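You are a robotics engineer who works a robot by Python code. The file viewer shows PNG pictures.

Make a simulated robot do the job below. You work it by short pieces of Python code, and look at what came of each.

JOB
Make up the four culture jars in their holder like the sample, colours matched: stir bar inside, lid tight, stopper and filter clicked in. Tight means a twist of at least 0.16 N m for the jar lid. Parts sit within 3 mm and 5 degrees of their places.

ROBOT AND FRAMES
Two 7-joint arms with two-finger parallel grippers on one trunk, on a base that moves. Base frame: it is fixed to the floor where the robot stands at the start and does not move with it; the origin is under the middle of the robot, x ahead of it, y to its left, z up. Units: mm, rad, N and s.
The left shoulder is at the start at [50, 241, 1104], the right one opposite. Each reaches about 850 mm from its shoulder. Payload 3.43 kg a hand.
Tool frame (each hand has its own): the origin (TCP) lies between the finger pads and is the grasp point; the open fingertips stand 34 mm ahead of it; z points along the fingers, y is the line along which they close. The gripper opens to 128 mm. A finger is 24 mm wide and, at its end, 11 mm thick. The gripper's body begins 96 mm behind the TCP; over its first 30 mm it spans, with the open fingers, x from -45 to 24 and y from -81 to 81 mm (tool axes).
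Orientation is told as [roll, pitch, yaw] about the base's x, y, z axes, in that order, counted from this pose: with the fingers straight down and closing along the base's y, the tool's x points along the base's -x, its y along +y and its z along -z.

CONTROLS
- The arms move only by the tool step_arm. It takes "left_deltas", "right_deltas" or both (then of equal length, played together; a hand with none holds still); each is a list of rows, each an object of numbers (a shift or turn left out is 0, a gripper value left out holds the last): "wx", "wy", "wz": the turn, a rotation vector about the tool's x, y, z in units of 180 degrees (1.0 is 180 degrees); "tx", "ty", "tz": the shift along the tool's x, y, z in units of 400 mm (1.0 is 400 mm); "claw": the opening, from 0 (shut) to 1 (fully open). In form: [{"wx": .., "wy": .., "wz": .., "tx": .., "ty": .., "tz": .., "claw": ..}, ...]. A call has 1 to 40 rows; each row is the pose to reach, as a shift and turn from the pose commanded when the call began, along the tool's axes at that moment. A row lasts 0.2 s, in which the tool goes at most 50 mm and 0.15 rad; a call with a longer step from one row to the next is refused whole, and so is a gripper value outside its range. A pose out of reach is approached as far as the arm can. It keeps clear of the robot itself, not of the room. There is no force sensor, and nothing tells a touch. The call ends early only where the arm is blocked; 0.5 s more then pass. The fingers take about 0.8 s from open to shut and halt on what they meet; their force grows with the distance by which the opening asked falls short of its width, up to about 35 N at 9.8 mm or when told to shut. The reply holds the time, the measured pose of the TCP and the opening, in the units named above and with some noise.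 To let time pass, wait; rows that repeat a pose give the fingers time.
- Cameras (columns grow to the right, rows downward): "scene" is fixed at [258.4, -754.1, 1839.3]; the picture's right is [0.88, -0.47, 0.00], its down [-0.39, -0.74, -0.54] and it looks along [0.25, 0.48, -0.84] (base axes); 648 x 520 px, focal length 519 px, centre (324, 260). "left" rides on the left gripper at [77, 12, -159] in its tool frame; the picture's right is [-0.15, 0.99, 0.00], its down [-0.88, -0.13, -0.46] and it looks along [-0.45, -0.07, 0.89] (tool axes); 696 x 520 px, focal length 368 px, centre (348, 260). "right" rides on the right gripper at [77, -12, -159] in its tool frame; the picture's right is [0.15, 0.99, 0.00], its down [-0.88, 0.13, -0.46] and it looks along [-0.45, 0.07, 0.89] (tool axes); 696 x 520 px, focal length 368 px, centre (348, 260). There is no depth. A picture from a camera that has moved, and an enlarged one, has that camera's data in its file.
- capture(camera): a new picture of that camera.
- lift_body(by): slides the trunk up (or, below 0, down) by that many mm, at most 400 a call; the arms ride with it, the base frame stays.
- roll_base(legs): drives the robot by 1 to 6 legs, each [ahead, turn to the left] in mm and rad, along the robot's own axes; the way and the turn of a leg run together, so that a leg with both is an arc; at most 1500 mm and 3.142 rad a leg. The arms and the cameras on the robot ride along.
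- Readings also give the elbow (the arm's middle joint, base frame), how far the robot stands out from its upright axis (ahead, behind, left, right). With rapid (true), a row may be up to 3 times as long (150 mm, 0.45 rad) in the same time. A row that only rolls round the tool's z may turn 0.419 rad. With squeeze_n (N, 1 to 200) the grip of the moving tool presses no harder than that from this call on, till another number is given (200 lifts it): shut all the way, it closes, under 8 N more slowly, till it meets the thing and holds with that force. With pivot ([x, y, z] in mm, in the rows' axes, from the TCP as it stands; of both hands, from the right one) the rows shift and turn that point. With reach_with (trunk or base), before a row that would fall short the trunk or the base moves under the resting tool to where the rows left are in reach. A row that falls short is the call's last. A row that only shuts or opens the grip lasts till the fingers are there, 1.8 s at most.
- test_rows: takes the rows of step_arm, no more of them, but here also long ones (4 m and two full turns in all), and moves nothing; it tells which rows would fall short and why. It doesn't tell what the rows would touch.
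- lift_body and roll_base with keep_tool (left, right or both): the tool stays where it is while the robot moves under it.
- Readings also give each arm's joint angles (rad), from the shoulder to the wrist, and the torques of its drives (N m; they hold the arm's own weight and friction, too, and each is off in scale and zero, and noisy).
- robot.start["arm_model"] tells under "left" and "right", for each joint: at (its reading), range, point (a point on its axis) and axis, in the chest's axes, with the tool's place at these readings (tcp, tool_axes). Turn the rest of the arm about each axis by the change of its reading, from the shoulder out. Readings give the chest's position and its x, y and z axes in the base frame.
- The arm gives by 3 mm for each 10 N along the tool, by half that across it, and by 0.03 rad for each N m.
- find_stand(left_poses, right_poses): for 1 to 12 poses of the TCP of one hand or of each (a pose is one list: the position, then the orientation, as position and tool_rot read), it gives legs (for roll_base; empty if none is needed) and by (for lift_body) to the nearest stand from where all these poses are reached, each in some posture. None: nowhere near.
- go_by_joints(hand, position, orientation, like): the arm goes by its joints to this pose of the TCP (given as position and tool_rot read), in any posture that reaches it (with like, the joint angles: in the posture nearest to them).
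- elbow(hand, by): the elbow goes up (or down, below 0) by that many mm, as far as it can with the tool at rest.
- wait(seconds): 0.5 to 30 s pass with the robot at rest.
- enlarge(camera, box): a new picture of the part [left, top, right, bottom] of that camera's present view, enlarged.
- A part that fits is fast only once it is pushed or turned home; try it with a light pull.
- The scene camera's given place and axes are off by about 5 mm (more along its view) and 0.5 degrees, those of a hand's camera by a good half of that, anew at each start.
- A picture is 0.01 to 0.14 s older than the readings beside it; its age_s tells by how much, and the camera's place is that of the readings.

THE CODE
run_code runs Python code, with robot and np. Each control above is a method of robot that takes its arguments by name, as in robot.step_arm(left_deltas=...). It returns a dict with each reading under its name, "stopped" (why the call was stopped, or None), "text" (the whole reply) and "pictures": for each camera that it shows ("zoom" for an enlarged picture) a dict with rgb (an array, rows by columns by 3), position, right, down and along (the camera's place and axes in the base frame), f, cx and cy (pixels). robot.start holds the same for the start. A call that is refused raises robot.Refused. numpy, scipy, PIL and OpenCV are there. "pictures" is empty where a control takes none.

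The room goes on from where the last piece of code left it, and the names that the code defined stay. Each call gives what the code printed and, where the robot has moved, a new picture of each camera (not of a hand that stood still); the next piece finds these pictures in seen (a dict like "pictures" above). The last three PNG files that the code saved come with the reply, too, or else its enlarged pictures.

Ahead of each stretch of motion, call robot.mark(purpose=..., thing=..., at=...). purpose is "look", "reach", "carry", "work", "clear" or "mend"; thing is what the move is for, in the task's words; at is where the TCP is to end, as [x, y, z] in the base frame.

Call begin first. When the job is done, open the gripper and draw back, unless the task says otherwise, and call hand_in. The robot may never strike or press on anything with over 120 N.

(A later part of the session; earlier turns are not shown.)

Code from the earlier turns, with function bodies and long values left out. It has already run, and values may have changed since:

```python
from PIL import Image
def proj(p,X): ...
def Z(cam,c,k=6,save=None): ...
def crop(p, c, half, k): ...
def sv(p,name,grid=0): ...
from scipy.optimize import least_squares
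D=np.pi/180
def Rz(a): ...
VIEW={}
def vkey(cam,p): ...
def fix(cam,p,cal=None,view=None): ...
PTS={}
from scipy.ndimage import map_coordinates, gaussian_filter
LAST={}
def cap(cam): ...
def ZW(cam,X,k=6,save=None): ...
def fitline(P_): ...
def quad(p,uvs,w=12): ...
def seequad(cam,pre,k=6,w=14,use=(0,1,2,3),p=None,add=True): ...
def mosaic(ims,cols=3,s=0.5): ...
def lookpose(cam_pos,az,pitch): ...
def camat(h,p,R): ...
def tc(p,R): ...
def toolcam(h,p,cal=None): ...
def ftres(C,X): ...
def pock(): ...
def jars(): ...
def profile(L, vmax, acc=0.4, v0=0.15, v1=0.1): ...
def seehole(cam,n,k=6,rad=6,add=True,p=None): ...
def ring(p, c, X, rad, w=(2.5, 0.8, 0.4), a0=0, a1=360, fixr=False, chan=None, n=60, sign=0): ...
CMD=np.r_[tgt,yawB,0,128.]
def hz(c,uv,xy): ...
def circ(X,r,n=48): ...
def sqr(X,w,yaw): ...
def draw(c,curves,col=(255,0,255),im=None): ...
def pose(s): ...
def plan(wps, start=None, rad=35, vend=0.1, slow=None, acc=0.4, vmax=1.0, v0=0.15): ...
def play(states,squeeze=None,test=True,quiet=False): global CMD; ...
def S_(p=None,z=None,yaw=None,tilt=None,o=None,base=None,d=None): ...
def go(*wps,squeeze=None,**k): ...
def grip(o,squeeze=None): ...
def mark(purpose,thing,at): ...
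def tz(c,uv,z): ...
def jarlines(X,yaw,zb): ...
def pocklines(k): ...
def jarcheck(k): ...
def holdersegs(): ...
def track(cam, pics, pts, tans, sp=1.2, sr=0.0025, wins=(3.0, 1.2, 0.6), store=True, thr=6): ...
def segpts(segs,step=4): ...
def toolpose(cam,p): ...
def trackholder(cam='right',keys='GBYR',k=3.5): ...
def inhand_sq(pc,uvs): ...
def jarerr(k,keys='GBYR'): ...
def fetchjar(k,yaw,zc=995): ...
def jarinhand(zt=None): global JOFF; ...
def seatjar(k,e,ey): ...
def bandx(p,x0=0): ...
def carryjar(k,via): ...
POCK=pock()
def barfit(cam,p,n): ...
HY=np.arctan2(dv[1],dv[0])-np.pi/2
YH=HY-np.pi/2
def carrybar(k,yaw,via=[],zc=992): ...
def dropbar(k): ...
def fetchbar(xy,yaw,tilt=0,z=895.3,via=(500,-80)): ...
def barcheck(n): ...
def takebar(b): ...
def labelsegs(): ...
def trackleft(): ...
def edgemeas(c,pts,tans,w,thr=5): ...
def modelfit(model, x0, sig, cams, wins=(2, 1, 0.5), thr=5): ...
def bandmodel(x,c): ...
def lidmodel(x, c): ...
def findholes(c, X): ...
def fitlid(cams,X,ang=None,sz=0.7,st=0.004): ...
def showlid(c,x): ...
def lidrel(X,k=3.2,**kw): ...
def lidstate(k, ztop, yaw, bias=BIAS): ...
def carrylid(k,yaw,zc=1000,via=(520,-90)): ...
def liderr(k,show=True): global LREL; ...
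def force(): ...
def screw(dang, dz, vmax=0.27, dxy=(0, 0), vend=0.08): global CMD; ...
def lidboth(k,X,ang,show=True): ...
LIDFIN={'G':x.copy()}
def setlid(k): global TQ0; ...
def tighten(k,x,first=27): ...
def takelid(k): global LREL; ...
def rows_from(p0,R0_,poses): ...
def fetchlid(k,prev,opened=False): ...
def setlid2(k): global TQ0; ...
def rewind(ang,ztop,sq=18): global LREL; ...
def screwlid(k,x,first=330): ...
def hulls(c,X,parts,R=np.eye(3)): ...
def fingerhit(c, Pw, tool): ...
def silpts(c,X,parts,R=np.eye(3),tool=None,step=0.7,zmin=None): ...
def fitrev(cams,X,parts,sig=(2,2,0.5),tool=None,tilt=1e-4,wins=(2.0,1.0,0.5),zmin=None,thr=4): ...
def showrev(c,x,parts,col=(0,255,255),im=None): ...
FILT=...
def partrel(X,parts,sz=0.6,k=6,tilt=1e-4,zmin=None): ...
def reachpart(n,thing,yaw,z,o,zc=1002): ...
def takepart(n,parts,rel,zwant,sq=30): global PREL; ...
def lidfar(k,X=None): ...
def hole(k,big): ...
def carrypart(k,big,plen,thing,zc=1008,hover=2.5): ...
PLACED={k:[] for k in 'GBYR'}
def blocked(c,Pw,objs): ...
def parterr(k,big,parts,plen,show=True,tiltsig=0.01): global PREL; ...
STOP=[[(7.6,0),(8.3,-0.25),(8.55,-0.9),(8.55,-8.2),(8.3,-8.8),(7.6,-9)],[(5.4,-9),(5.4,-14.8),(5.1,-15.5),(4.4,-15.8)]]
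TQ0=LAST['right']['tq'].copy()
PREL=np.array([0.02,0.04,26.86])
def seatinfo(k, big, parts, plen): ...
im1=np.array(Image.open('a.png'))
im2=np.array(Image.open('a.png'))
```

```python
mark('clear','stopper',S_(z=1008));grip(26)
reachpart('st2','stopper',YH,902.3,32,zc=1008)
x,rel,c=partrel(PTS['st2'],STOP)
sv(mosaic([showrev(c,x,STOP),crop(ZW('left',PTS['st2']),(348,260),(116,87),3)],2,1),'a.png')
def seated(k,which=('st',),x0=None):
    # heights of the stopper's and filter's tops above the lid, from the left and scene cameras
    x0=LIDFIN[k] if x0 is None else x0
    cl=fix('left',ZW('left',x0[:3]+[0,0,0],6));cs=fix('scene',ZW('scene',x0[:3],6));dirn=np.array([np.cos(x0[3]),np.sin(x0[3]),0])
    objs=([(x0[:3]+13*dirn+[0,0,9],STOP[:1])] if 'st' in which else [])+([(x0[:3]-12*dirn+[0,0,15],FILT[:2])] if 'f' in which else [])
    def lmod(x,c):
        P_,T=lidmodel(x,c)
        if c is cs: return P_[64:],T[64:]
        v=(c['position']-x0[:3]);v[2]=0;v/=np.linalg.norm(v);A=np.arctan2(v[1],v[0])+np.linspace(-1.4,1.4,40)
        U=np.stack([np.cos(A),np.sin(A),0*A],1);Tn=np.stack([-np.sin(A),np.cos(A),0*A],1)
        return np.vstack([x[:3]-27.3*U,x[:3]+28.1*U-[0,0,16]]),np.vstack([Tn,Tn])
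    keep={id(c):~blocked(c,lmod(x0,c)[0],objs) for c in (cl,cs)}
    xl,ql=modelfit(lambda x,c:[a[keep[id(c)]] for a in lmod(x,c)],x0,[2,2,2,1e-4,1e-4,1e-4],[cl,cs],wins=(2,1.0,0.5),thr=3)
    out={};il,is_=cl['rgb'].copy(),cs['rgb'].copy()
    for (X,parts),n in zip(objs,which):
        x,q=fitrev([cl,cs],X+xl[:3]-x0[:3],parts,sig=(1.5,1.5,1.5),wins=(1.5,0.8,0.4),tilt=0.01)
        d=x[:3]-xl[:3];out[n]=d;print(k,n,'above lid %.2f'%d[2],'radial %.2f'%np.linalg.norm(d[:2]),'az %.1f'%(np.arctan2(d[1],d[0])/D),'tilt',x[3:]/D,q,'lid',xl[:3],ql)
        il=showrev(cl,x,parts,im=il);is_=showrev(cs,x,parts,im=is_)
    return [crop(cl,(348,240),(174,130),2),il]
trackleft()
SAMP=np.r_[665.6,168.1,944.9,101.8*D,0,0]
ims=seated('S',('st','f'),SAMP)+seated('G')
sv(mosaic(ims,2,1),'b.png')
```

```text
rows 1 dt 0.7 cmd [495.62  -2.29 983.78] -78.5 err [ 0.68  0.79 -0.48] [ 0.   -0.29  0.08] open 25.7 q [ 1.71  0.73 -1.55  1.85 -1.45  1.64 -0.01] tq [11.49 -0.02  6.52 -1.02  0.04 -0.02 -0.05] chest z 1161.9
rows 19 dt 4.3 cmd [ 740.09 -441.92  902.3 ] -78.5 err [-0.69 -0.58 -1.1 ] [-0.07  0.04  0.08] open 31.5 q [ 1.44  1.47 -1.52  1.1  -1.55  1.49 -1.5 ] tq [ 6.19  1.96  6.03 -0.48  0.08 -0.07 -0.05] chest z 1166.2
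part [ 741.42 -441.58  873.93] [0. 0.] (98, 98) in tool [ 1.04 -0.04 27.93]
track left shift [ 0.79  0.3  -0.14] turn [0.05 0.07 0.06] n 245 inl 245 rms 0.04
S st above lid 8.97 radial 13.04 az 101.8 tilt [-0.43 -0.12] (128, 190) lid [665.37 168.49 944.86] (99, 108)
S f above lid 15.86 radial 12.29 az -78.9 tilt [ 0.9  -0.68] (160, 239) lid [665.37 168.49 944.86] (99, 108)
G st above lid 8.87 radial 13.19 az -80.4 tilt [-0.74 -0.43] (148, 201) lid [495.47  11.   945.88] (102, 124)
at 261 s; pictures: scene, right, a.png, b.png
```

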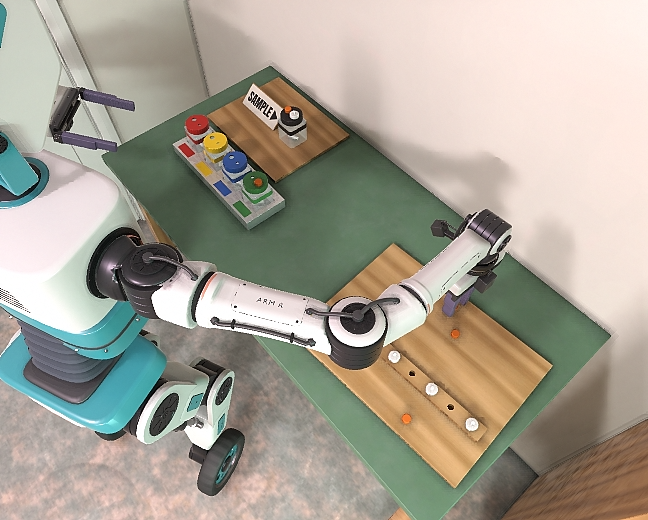

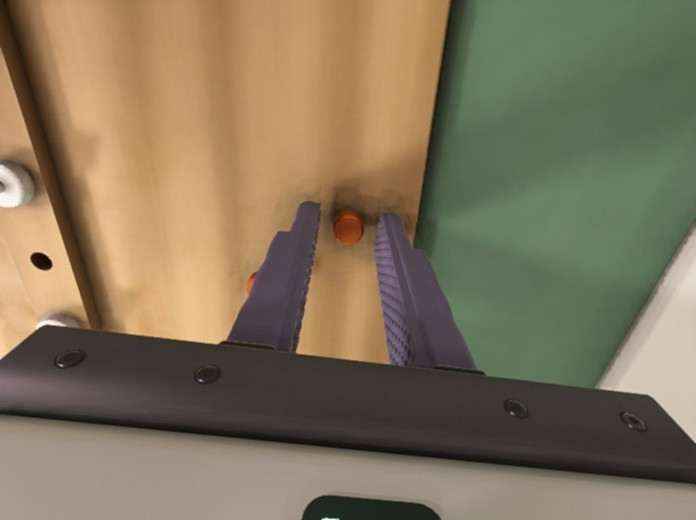

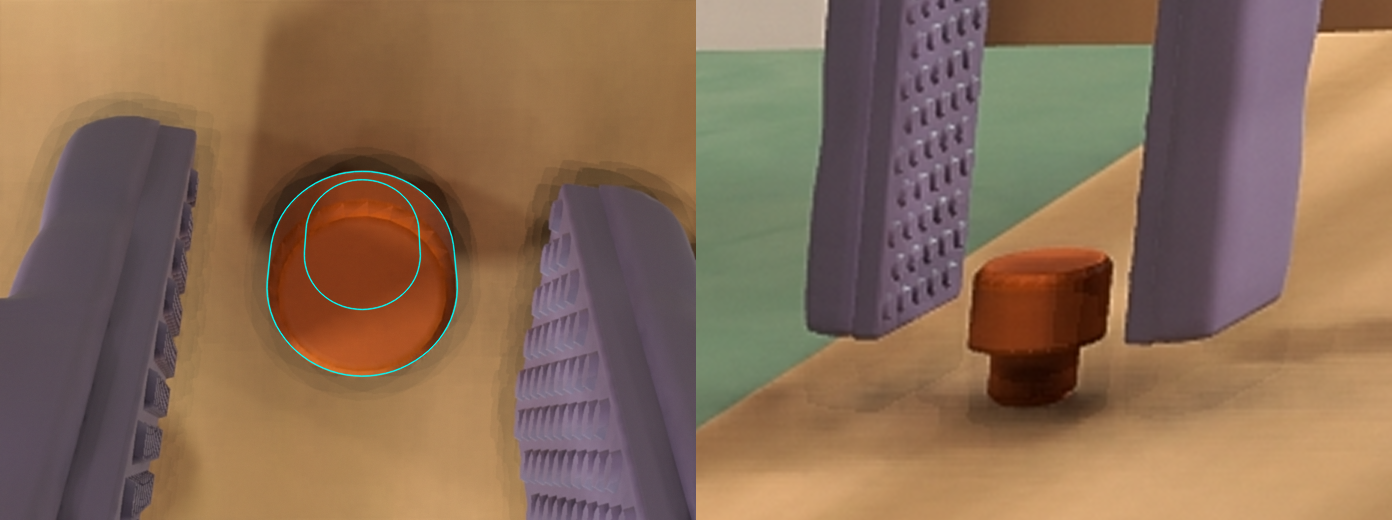

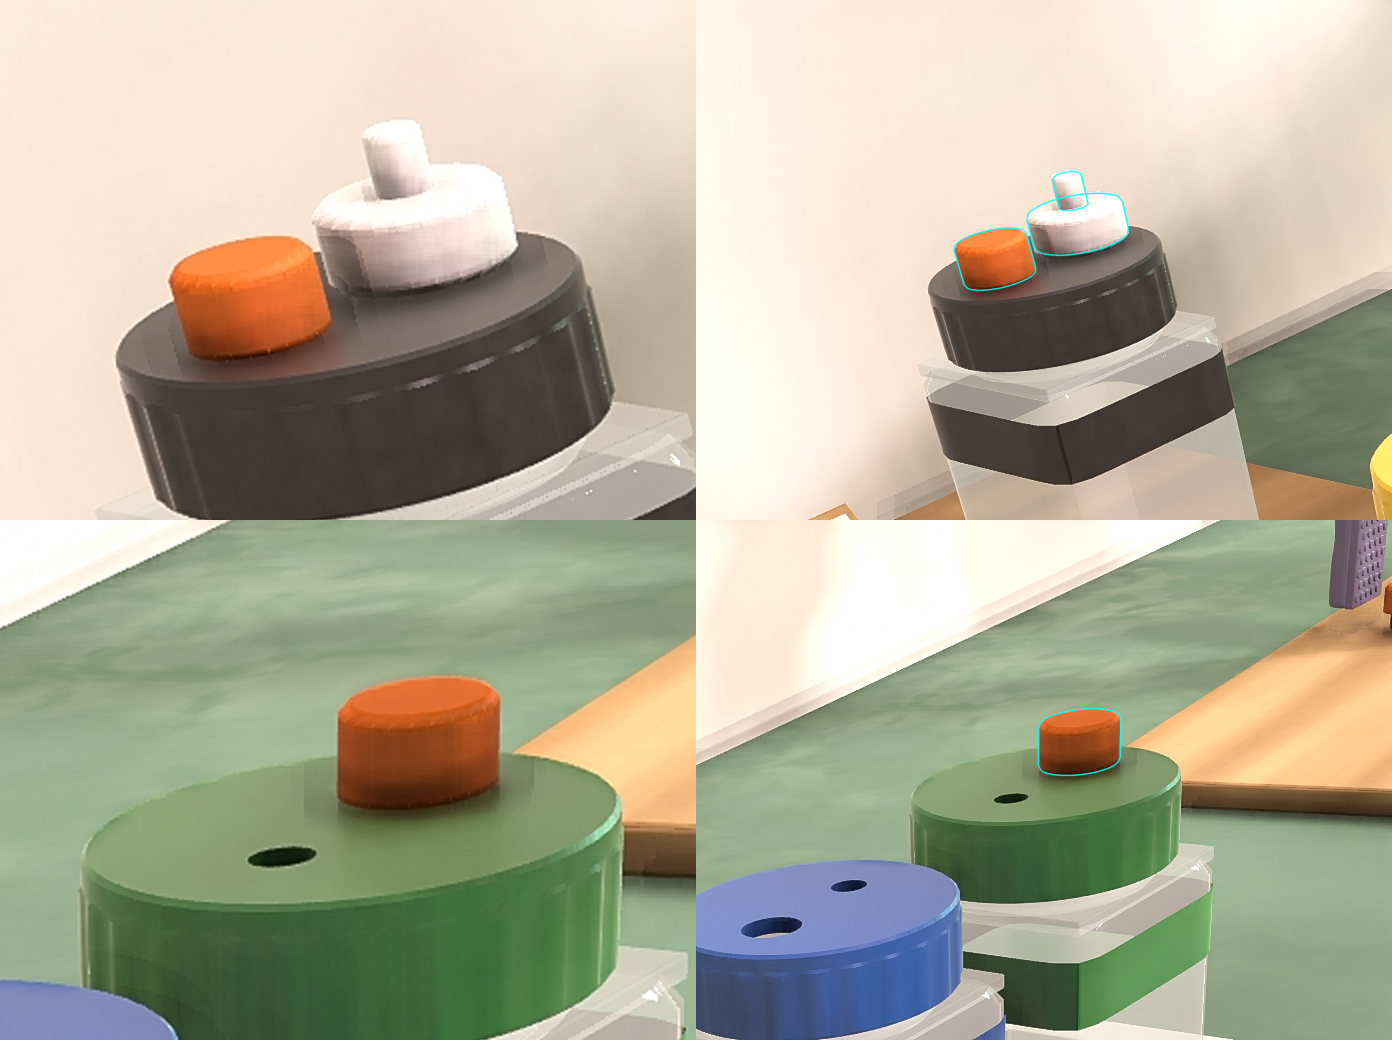

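```python
PLACED['G'].append((hole('G',True)+[0,0,9],STOP[:1]))
def track(cam,pics,pts,tans,sp=1.2,sr=0.0025,wins=(3.0,1.2,0.6),store=True,thr=6,starts=None):
    imgs=[gaussian_filter(p['rgb'].astype(float),(1,1,0)) for p in pics]
    def run(v,wins):
        for w in wins:
            J_=[];I=[];Um=[];Nm=[];PX=[]
            for j,(p,img) in enumerate(zip(pics,imgs)):
                c=fix(cam,p,view=v);U=proj(c,pts);T=proj(c,pts+tans*0.5)-U;T/=np.linalg.norm(T,axis=1)[:,None];N=np.stack([-T[:,1],T[:,0]],1)
                px=c['f']/((pts-c['position'])@c['along']);W=np.maximum(w*px,3)
                n=2*int(np.median(W[px>0])*2)+1;s=np.linspace(-1,1,n)[None]*W[:,None];Q=U[:,None]+s[...,None]*N[:,None]-0.5
                ok=(px>0)&(Q.min((1,2))>=1)&(Q[...,0].max(1)<=img.shape[1]-2)&(Q[...,1].max(1)<=img.shape[0]-2);idx=np.nonzero(ok)[0]
                if not len(idx): continue
                val=np.stack([map_coordinates(img[...,k],[Q[idx,:,1],Q[idx,:,0]],order=1) for k in range(3)],-1)
                g=np.linalg.norm(np.gradient(val,axis=1),axis=2)/(s[idx,1]-s[idx,0])[:,None];k=g.argmax(1)
                good=(g.max(1)>=thr)&(k>0)&(k<n-1);wg=g**2*(np.abs(np.arange(n)[None]-k[:,None])<=3)
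                so=(wg*s[idx]).sum(1)/np.maximum(wg.sum(1),1e-9);idx2=idx[good]
                J_+=[j]*len(idx2);I+=list(idx2);Um+=list(U[idx2]+N[idx2]*so[good][:,None]);Nm+=list(N[idx2]);PX+=list(px[idx2])
            if len(I)<10: return v,0,0,9
            J_,I,Um,Nm,PX=map(np.array,(J_,I,Um,Nm,PX))
            def res(v,pr=True):
                r=np.zeros(len(I))
                for j,p in enumerate(pics):
                    k=J_==j
                    if k.any(): r[k]=((proj(fix(cam,p,view=v),pts[I[k]])-Um[k])*Nm[k]).sum(1)/PX[k]
                if not pr: return r
                sc=w/5;return np.r_[np.sign(r)*np.sqrt(np.log1p((r/sc)**2))*np.sqrt(30/len(I))*sc/0.12,v[:3]/sp,v[3:]/sr]
            v=least_squares(res,v,x_scale=[1,1,1,.003,.003,.003]).x
        r=res(v,False);q=np.abs(r)<0.2
        return v,int(q.sum()),len(r),np.sqrt(np.mean(r[q]**2)) if q.any() else 9
    sols=[run(np.zeros(6),wins)]
    if cam=='right':
        for d in ((1.2,0),(-1.2,0),(0,1.2),(0,-1.2)): sols.append(run(np.r_[d,0,0,0,0.],(1.3,0.8,wins[-1])))
    v,nq,n,rms=max(sols,key=lambda s:s[1]-100*s[3])
    if store: VIEW[vkey(cam,pics[0])]=v
    if cam=='right' or nq<200: print('track',cam,'shift',v[:3],'turn',v[3:]/D,'n',n,'inl',nq,'rms %.2f'%rms)
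    return v,nq
takepart('st2',STOP,rel,27.4)
PREL[2]=26.9
BIAS=np.array([1.5,0.0,-0.3])
carrypart('B',True,15.8,'stopper',hover=3.2)
e,x=parterr('B',True,STOP,15.8,tiltsig=0.004)
```

```text
rows 2 dt 1.3 cmd [ 739.93 -441.32  901.87] -78.5 err [ 0.37 -1.28  0.83] [-0.07  0.04  0.08] open 15.5 q [ 1.44  1.47 -1.52  1.1  -1.55  1.49 -1.5 ] tq [ 6.47  1.63  6.01 -0.43  0.01  0.04  0.  ] chest z 1166.2
part [ 740.44 -441.6   874.34] [-0.  0.] (38, 38) in tool [ 1.06 -0.06 25.92]
rows 21 dt 4.5 cmd [474.78 102.83 992.02] -78.5 err [-0.38 -0.73 -0.52] [-0.18  0.02  0.08] open 15.5 q [ 1.63  0.39 -1.46  1.52 -1.52  1.71  0.01] tq [13.68  0.34  6.75  0.02 -0.07 -0.08  0.07] chest z 1164.0
track right shift [-0.21  0.93  0.98] turn [-0.04 -0.02  0.08] n 322 inl 292 rms 0.09
lid moved [-0.04  0.05  0.07] (44, 45) | part (76, 83) tilt [-0.1   0.01] in tool [ 1.18 -0.07 25.68] | TIP-HOLE [-0.38 -0.47  3.75] | tool-cmd [ 1.14 -0.46 -0.9 ]
at 267 s; pictures: scene, right, a.png
```

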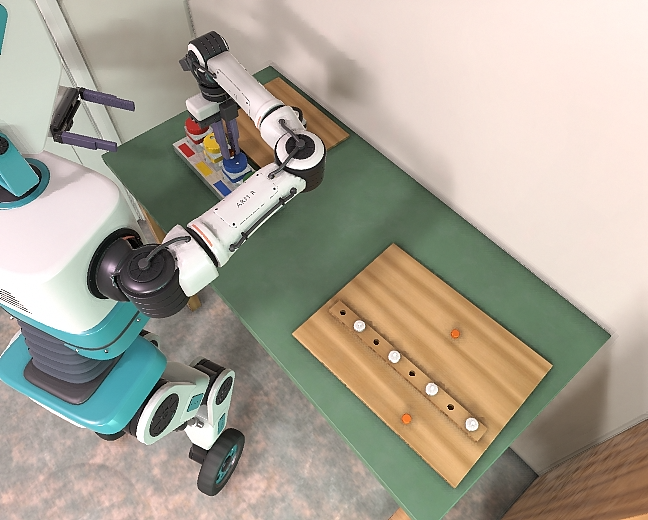

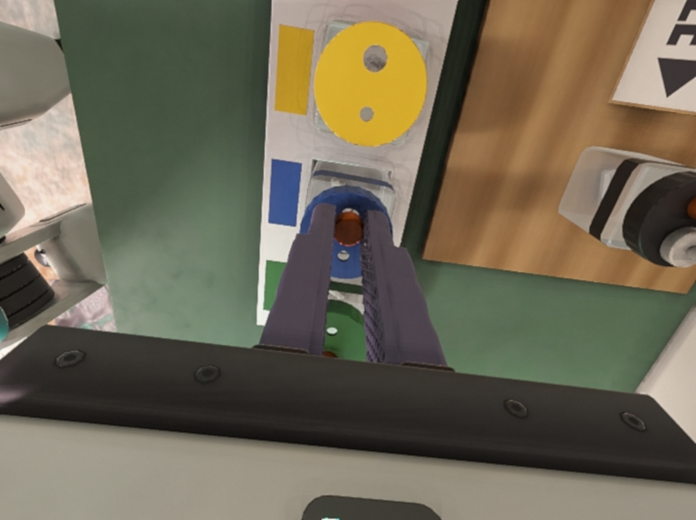

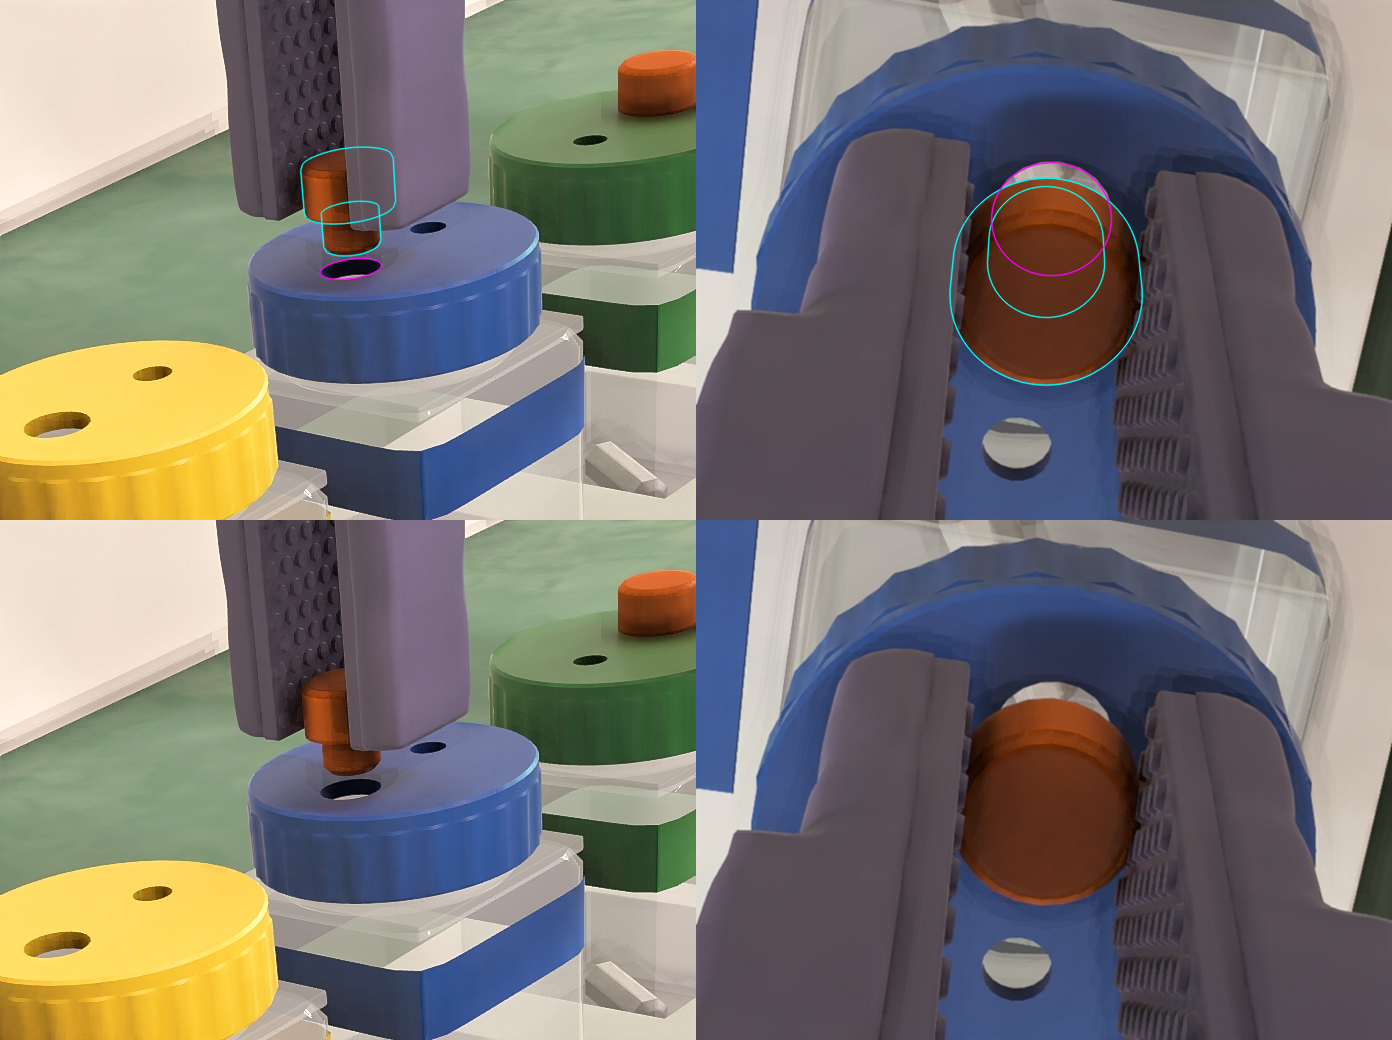

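```python
def tiperr(k,big,parts,plen):
    a,b,l=seatinfo(k,big,parts,plen);return a-[0,0,plen]
def enter(k,big,parts,plen,e,thing,tol=0.45,depth=3.2):
    global TQ0
    TQ0=LAST['right']['tq'].copy()
    go(S_(d=[-0.8*e[0],-0.8*e[1],-(e[2]-1.3)]),vmax=0.025)
    e=tiperr(k,big,parts,plen);print('tip',e)
    for i in range(3):
        if np.linalg.norm(e[:2])<tol+0.25: break
        go(S_(d=[-0.75*e[0],-0.75*e[1],-(e[2]-0.9)*0.7]),vmax=0.012)
        e=tiperr(k,big,parts,plen);print('tip',e)
    mark('work',thing,S_(d=[0,0,-9]))
    c=np.r_[-0.7*e[:2],0]
    go(S_(d=c+[0,0,-0.3]),S_(d=c+[0,0,-(e[2]+depth)]),rad=0.2,vmax=0.035)
    e=tiperr(k,big,parts,plen);print('tip',e)
    return e
e=enter('B',True,STOP,15.8,e,'stopper')
```

```text
rows 3 dt 1.1 cmd [475.08 103.2  989.57] -78.5 err [-0.78  0.4  -1.87] [-0.07  0.04  0.08] open 15.5 q [ 1.63  0.38 -1.46  1.52 -1.52  1.71  0.01] tq [13.62  0.3   6.47 -0.36 -0.07 -0.06 -0.03] chest z 1164.0
track right shift [-0.09  1.19  0.5 ] turn [ 0.05 -0.05  0.  ] n 262 inl 234 rms 0.08
lid moved [ 0.05 -0.01  0.06] (64, 69) | by hand: top-hole [-0.75  0.5  17.22] | seen: top-hole [-0.74  0.44 17.08] (21, 21) | tool-cmd [ 0.57  0.02 -0.79] | F [-0.09  0.08  0.6 ]
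tip [-0.75  0.5   1.42]
rows 2 dt 0.4 cmd [475.65 102.83 989.21] -78.5 err [ 0.15  0.47 -0.51] [-0.07  0.04  0.08] open 15.5 q [ 1.63  0.39 -1.46  1.52 -1.52  1.71  0.01] tq [13.73  0.35  6.66 -0.5  -0.02 -0.04 -0.02] chest z 1164.0
track right shift [-0.02  0.7   0.76] turn [ 0.08  0.02 -0.07] n 282 inl 253 rms 0.07
lid moved [ 0.07 -0.03  0.06] (66, 69) | by hand: top-hole [ 0.29  0.01 17.15] | seen: top-hole [ 0.3  -0.05 17.01] (21, 21) | tool-cmd [ 1.05 -0.12 -0.49] | F [0.06 0.18 0.05]
tip [0.29 0.01 1.35]
rows 3 dt 0.9 cmd [475.45 102.82 984.66] -78.5 err [-0.55 -0.42  0.14] [-0.01  0.06  0.08] open 15.5 q [ 1.62  0.39 -1.46  1.53 -1.53  1.7   0.01] tq [13.43  0.38  6.42 -0.33 -0.02  0.11  0.03] chest z 1164.0
track right shift [0.75 0.24 1.69] turn [ 0.04 -0.04  0.01] n 247 inl 227 rms 0.07
lid moved [-0.01 -0.27  0.1 ] (52, 52) | by hand: top-hole [-0.32 -0.33 13.05] | seen: top-hole [-0.34 -0.32 13.1 ] (21, 21) | tool-cmd [ 0.56 -0.73 -0.01] | F [-0.01  0.72  0.49]
tip [-0.32 -0.33 -2.75]
at 270 s; pictures: scene, right, a.png
```

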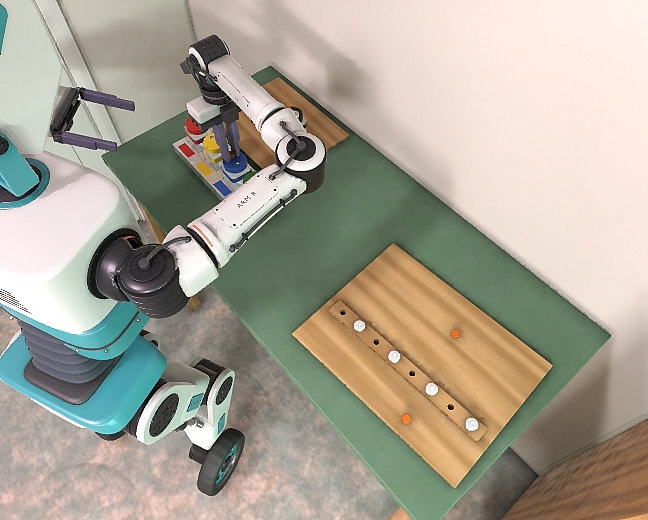

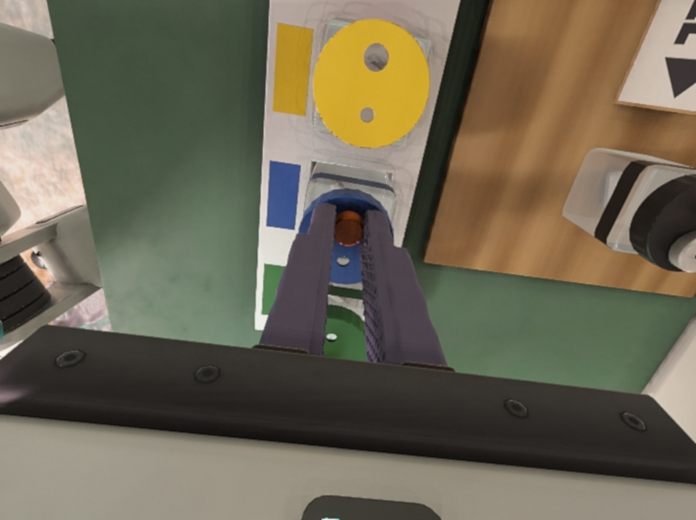

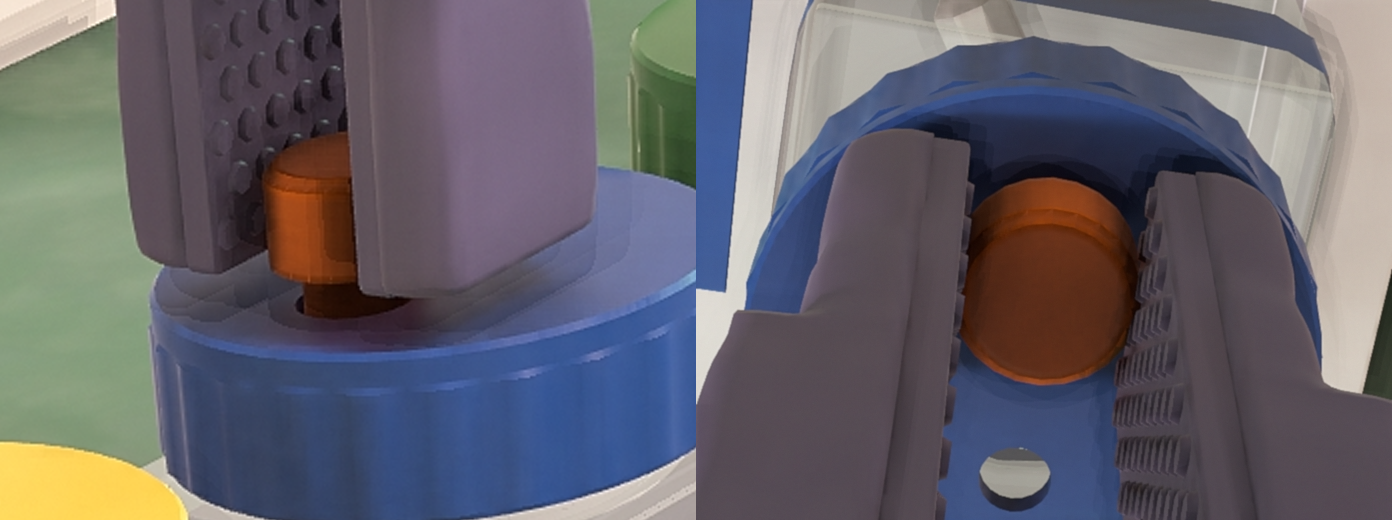

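```python
def presshome(k,big,parts,plen,e,seat,over=6.3,pull=3.0):
    top=e[2]+plen
    go(S_(d=[-0.7*e[0],-0.7*e[1],-(top-seat+over)]),vmax=0.06)
    a,b,l=seatinfo(k,big,parts,plen);im1=np.array(Image.open('a.png'))
    assert b[2]<seat+1.0,'not seated'
    go(S_(d=[0,0,over+pull]),vmax=0.08)
    a,b,l=seatinfo(k,big,parts,plen);im2=np.array(Image.open('a.png'))
    sv(np.vstack([im1,im2]),'a.png');return a,b,l
r_=presshome('B',True,STOP,15.8,e,9.0)
```

```text
rows 4 dt 1.0 cmd [475.67 103.06 974.3 ] -78.5 err [-0.97 -0.06  5.8 ] [ 0.11 -0.27 -0.1 ] open 15.5 q [ 1.61  0.39 -1.47  1.52 -1.54  1.69  0.01] tq [ 7.9  -0.26  2.65 -0.05 -0.22 -0.59 -0.01] chest z 1164.5
track right shift [-0.51 -0.27  0.55] turn [-0.05  0.04  0.01] n 236 inl 220 rms 0.07
lid moved [-0.02  0.22 -0.05] (49, 50) | by hand: top-hole [-0.21  0.17  9.12] | seen: top-hole [-0.21  0.17  9.17] (20, 20) | tool-cmd [0.37 0.05 6.26] | F [-0.22 -1.99 14.17]
rows 3 dt 0.9 cmd [475.67 103.06 983.6 ] -78.5 err [-0.07  0.34 -0.8 ] [-0.24  0.01  0.02] open 15.5 q [ 1.62  0.38 -1.46  1.52 -1.53  1.7   0.01] tq [14.63 -0.49  6.98 -0.43 -0.04  0.07  0.  ] chest z 1164.3
track right shift [ 0.22  1.31 -0.32] turn [ 0.03 -0.07  0.04] n 226 inl 219 rms 0.08
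lid moved [0.26 0.65 2.61] (47, 49) | by hand: top-hole [-0.17  0.08  8.83] | seen: top-hole [-0.18  0.09  8.95] (21, 21) | tool-cmd [ 0.78  0.46 -0.66] | F [ 0.    0.51 -1.48]
at 272 s; pictures: scene, a.png
```

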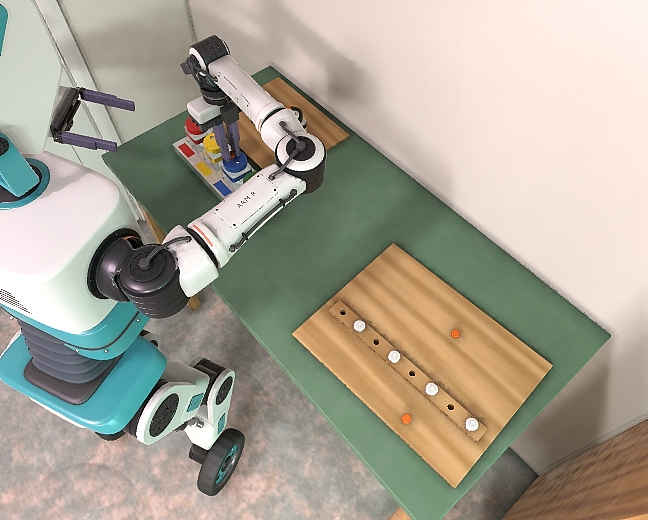

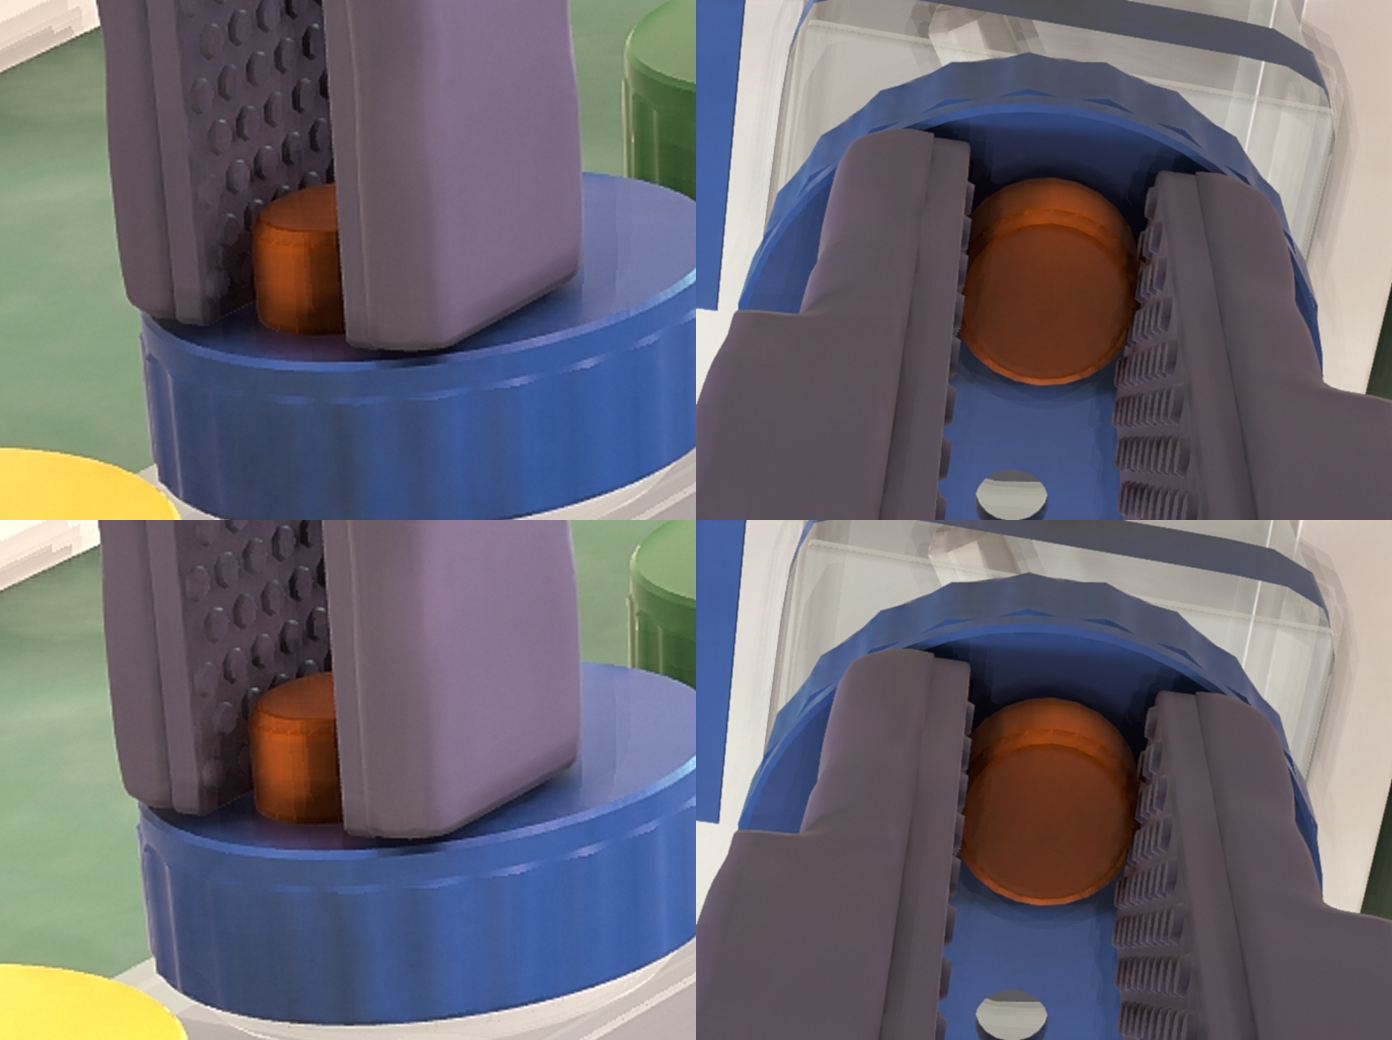

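```python
def setback(l,thing,o):
    mark('clear',thing,S_(z=1008))
    a=S_(d=[-0.6*l[0],-0.6*l[1],-(max(l[2],0)+0.7)]);play([S_(d=(a-CMD)[:3]*0.6),a,S_(o=o,base=a)],test=False)
def nextstopper(n,k,prev):
    PLACED[prev].append((hole(prev,True)+[0,0,9],STOP[:1]))
    reachpart(n,'stopper',YH,902.3,32,zc=1008)
    x,rel,c=partrel(PTS[n],STOP);assert np.linalg.norm(rel[:2])<4
    takepart(n,STOP,rel,27.4);assert 14.5<LAST['right']['o']<17.5
    trackleft();seated(prev);lidfar(k)
    carrypart(k,True,15.8,'stopper',hover=3.2)
    return parterr(k,True,STOP,15.8,tiltsig=0.004)
setback(r_[2],'stopper',26)
BIAS=np.array([1.0,0.0,-0.5])
e,x=nextstopper('st3','Y','B')
```

```text
rows 3 dt 1.1 cmd [475.51 102.67 980.3 ] -78.5 err [0.79 0.63 0.7 ] [-0.16 -0.09  0.08] open 25.8 q [ 1.61  0.39 -1.47  1.52 -1.54  1.7   0.01] tq [13.93 -0.66  6.34  0.08  0.08  0.01  0.06] chest z 1164.5
rows 22 dt 4.7 cmd [ 705.43 -495.19  902.3 ] -78.5 err [ 0.87 -0.51 -0.4 ] [-0.2   0.13 -0.27] open 31.8 q [ 1.32  1.63 -1.43  1.2  -1.52  1.47 -1.56] tq [ 4.4   3.34  6.16 -0.65  0.   -0.01 -0.01] chest z 1163.7
part [ 705.99 -495.39  873.97] [0. 0.] (97, 99) in tool [ 1.07 -0.88 28.08]
rows 2 dt 1.1 cmd [ 704.62 -494.7   901.76] -78.5 err [ 0.48  0.6  -0.56] [-0.2   0.13 -0.27] open 15.8 q [ 1.31  1.63 -1.43  1.21 -1.52  1.47 -1.56] tq [ 4.52  3.67  6.22 -0.59  0.01  0.03 -0.01] chest z 1163.7
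part [ 705.69 -495.14  873.92] [-0. -0.] (45, 45) in tool [ 0.55  0.   26.25]
B st above lid 8.86 radial 12.99 az 103.5 tilt [-0.18 -0.29] (163, 195) lid [478.21  91.03 945.87] (120, 127)
Y [462.19 171.6  945.83] ang -258.1 (209, 224) vs pocket [0.12 0.3 ]
rows 24 dt 5.1 cmd [458.62 183.79 991.58] -78.5 err [-0.92  0.81  1.62] [-0.18  0.02 -0.27] open 15.3 q [ 1.63  0.1  -1.44  1.16 -1.57  1.72 -0.06] tq [14.87  0.46  6.03  0.18 -0.04 -0.06  0.06] chest z 1160.9
track right shift [-0.53  0.78 -0.06] turn [ 0.02  0.02 -0.  ] n 332 inl 286 rms 0.08
lid moved [-0.09  0.05  0.01] (81, 81) | part (75, 79) tilt [-0.16  0.03] in tool [ 0.63 -0.12 26.18] | TIP-HOLE [-0.59 -0.36  4.55] | tool-cmd [ 0.48 -0.23  0.8 ]
at 284 s; pictures: scene, right, a.png
```

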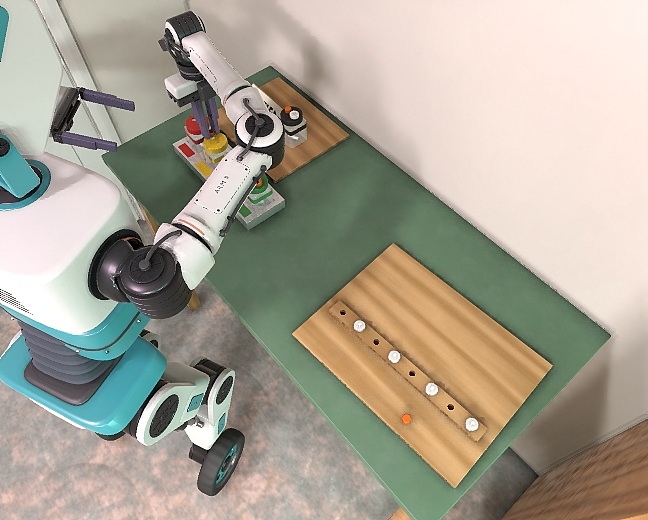

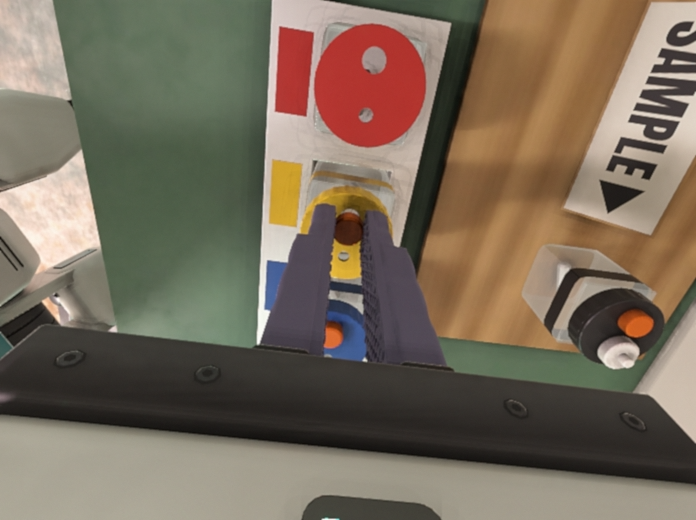

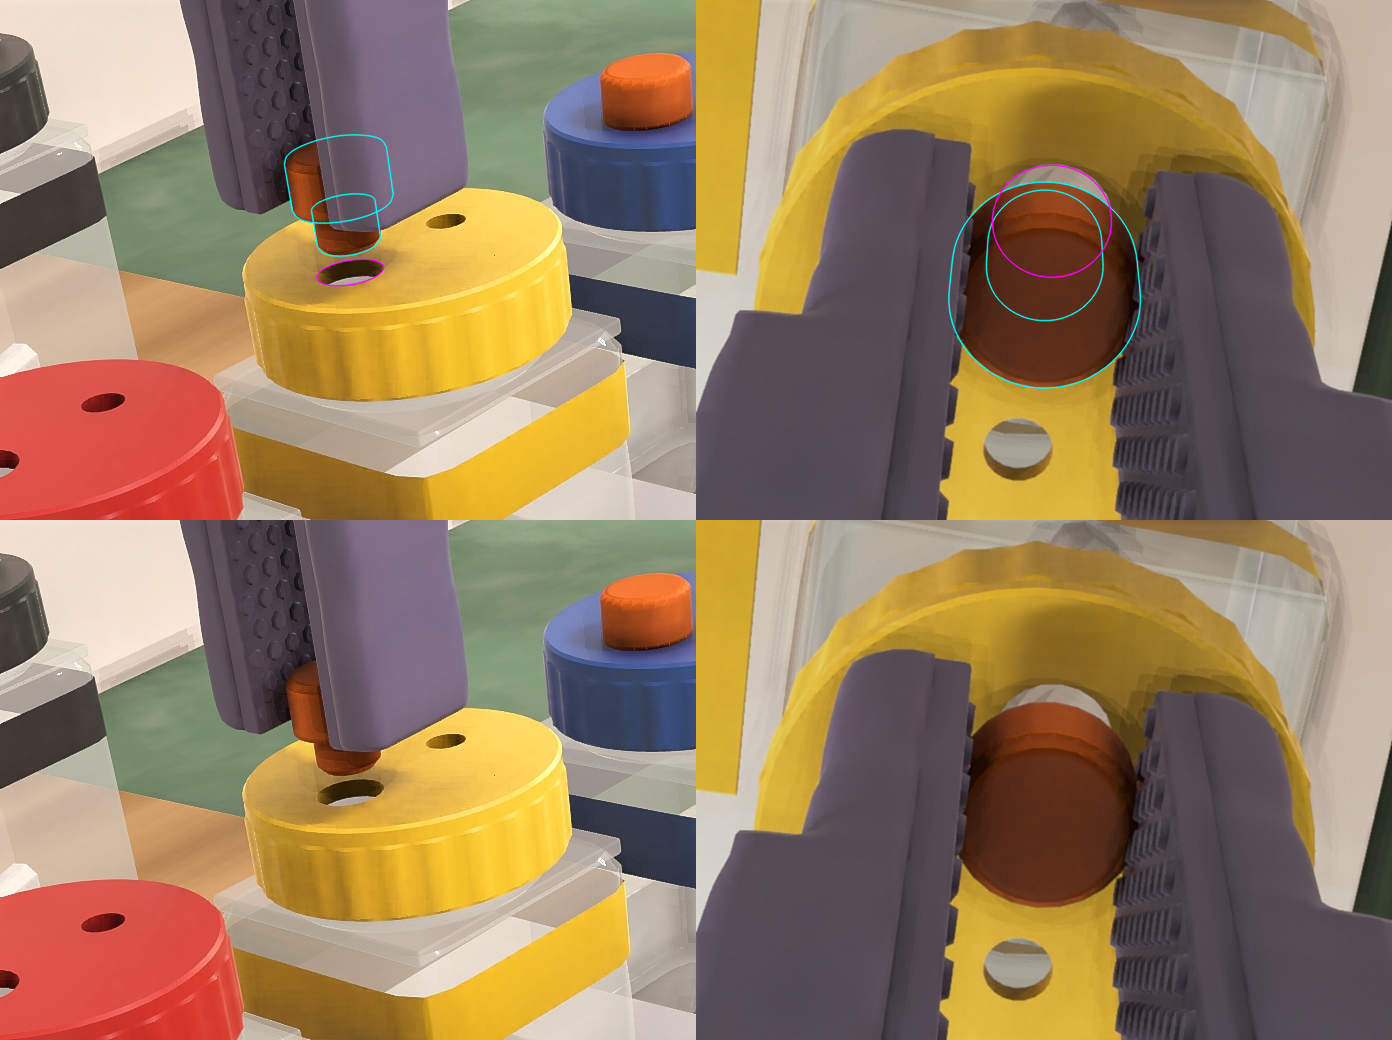

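```python
e=enter('Y',True,STOP,15.8,e,'stopper')
assert e[2]<-1.8,'not entered'
r_=presshome('Y',True,STOP,15.8,e,9.0)
```

```text
rows 3 dt 1.0 cmd [459.1  184.08 988.32] -78.5 err [ 1.8   0.52 -1.42] [-0.2   0.13 -0.27] open 15.3 q [ 1.63  0.1  -1.45  1.16 -1.57  1.72 -0.07] tq [15.63 -0.44  6.1  -0.29  0.02  0.05 -0.03] chest z 1160.9
track right shift [-0.12  1.08  0.42] turn [ 0.01  0.   -0.  ] n 280 inl 247 rms 0.08
lid moved [ 0.12 -0.04  0.07] (53, 54) | by hand: top-hole [ 0.97  0.24 15.51] | seen: top-hole [ 0.96  0.24 15.4 ] (20, 20) | tool-cmd [ 1.85 -0.09 -0.73] | F [ 0.17  0.39 -0.96]
tip [ 0.97  0.24 -0.29]
rows 3 dt 0.8 cmd [458.37 183.89 989.15] -78.5 err [ 2.73  0.71 -0.85] [-0.19  0.08 -0.15] open 15.3 q [ 1.63  0.1  -1.44  1.16 -1.57  1.72 -0.07] tq [14.96  0.57  6.23 -0.14  0.02 -0.02 -0.02] chest z 1160.9
track right shift [-0.2   0.63  0.12] turn [ 0.    0.04 -0.  ] n 277 inl 255 rms 0.08
lid moved [ 0.19 -0.1   0.  ] (83, 86) | by hand: top-hole [ 0.82  0.55 16.92] | seen: top-hole [ 0.85  0.57 16.85] (20, 20) | tool-cmd [ 2.44  0.34 -0.22] | F [ 0.16  0.17 -0.56]
tip [0.82 0.55 1.12]
rows 2 dt 0.7 cmd [457.76 183.48 989.  ] -78.5 err [ 0.24 -0.48  0.2 ] [-0.15 -0.15 -0.15] open 15.3 q [ 1.63  0.1  -1.44  1.17 -1.57  1.72 -0.06] tq [14.6   0.42  6.21  0.03 -0.01  0.01  0.03] chest z 1160.9
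track right shift [0.44 1.6  0.49] turn [ 0.04  0.02 -0.02] n 346 inl 302 rms 0.09
lid moved [ 0.15 -0.08  0.03] (68, 70) | by hand: top-hole [-0.75 -0.82 16.69] | seen: top-hole [-0.74 -0.8  16.61] (20, 20) | tool-cmd [ 1.41 -0.6  -0.26] | F [ 0.13  0.24 -0.24]
tip [-0.75 -0.82  0.89]
rows 2 dt 0.7 cmd [458.32 184.09 989.  ] -78.5 err [-0.12  0.21  0.2 ] [-0.17 -0.03 -0.15] open 15.3 q [ 1.63  0.1  -1.44  1.16 -1.57  1.72 -0.07] tq [15.35 -0.22  5.93 -0.01 -0.04  0.01  0.01] chest z 1160.9
track right shift [ 0.01  1.1  -0.38] turn [ 0.07  0.02 -0.03] n 292 inl 256 rms 0.08
lid moved [ 0.18 -0.12  0.01] (75, 79) | by hand: top-hole [-0.3  -0.02 16.8 ] | seen: top-hole [-0.22  0.02 16.74] (20, 20) | tool-cmd [ 1.37 -0.44 -0.19] | F [-0.01  0.23 -0.31]
tip [-0.3  -0.02  1.  ]
rows 3 dt 0.9 cmd [458.53 184.11 984.81] -78.5 err [-0.03  0.69  0.79] [-0.17 -0.03 -0.15] open 15.3 q [ 1.62  0.1  -1.45  1.17 -1.57  1.71 -0.06] tq [14.89 -0.39  5.99  0.2   0.01 -0.04  0.02] chest z 1160.9
track right shift [ 0.53 -1.05  0.61] turn [ 0.08  0.02 -0.05] n 221 inl 213 rms 0.08
lid moved [ 0.14 -0.12 -0.07] (51, 51) | by hand: top-hole [-0.68  0.36 13.09] | seen: top-hole [-0.66  0.38 13.03] (20, 20) | tool-cmd [ 0.8  -0.09  0.23] | F [0.27 0.05 0.09]
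tip [-0.68  0.36 -2.71]
rows 4 dt 1.2 cmd [459.   183.86 974.41] -78.5 err [-0.4  -1.06  6.99] [ 0.25 -0.07 -0.1 ] open 15.3 q [ 1.61  0.1  -1.45  1.17 -1.58  1.7  -0.06] tq [ 8.08  0.04  2.33  0.18 -0.16 -0.3   0.02] chest z 1161.2
track right shift [0.29 0.75 0.8 ] turn [ 0.04  0.02 -0.05] n 251 inl 235 rms 0.08
lid moved [-0.05  0.33 -0.09] (51, 51) | by hand: top-hole [-0.31  0.04  9.01] | seen: top-hole [-0.35  0.08  9.  ] (17, 17) | tool-cmd [0.39 0.13 6.51] | F [-0.24 -1.06 14.02]
rows 3 dt 0.8 cmd [459.   183.86 983.71] -78.5 err [-0.    0.84 -1.91] [-0.01  0.06  0.08] open 15.3 q [ 1.62  0.1  -1.45  1.17 -1.58  1.71 -0.07] tq [15.7   0.18  6.32 -0.4  -0.1   0.15 -0.03] chest z 1160.6
track right shift [-1.14  0.44 -1.37] turn [-0.09 -0.22  0.1 ] n 264 inl 220 rms 0.08
lid moved [0.17 0.27 0.45] (49, 51) | by hand: top-hole [-0.3  -0.12  8.49] | seen: top-hole [-0.34 -0.09  8.51] (18, 18) | tool-cmd [ 0.59  0.07 -2.75] | F [-0.32  0.7  -1.7 ]
at 290 s; pictures: scene, right, a.png
```

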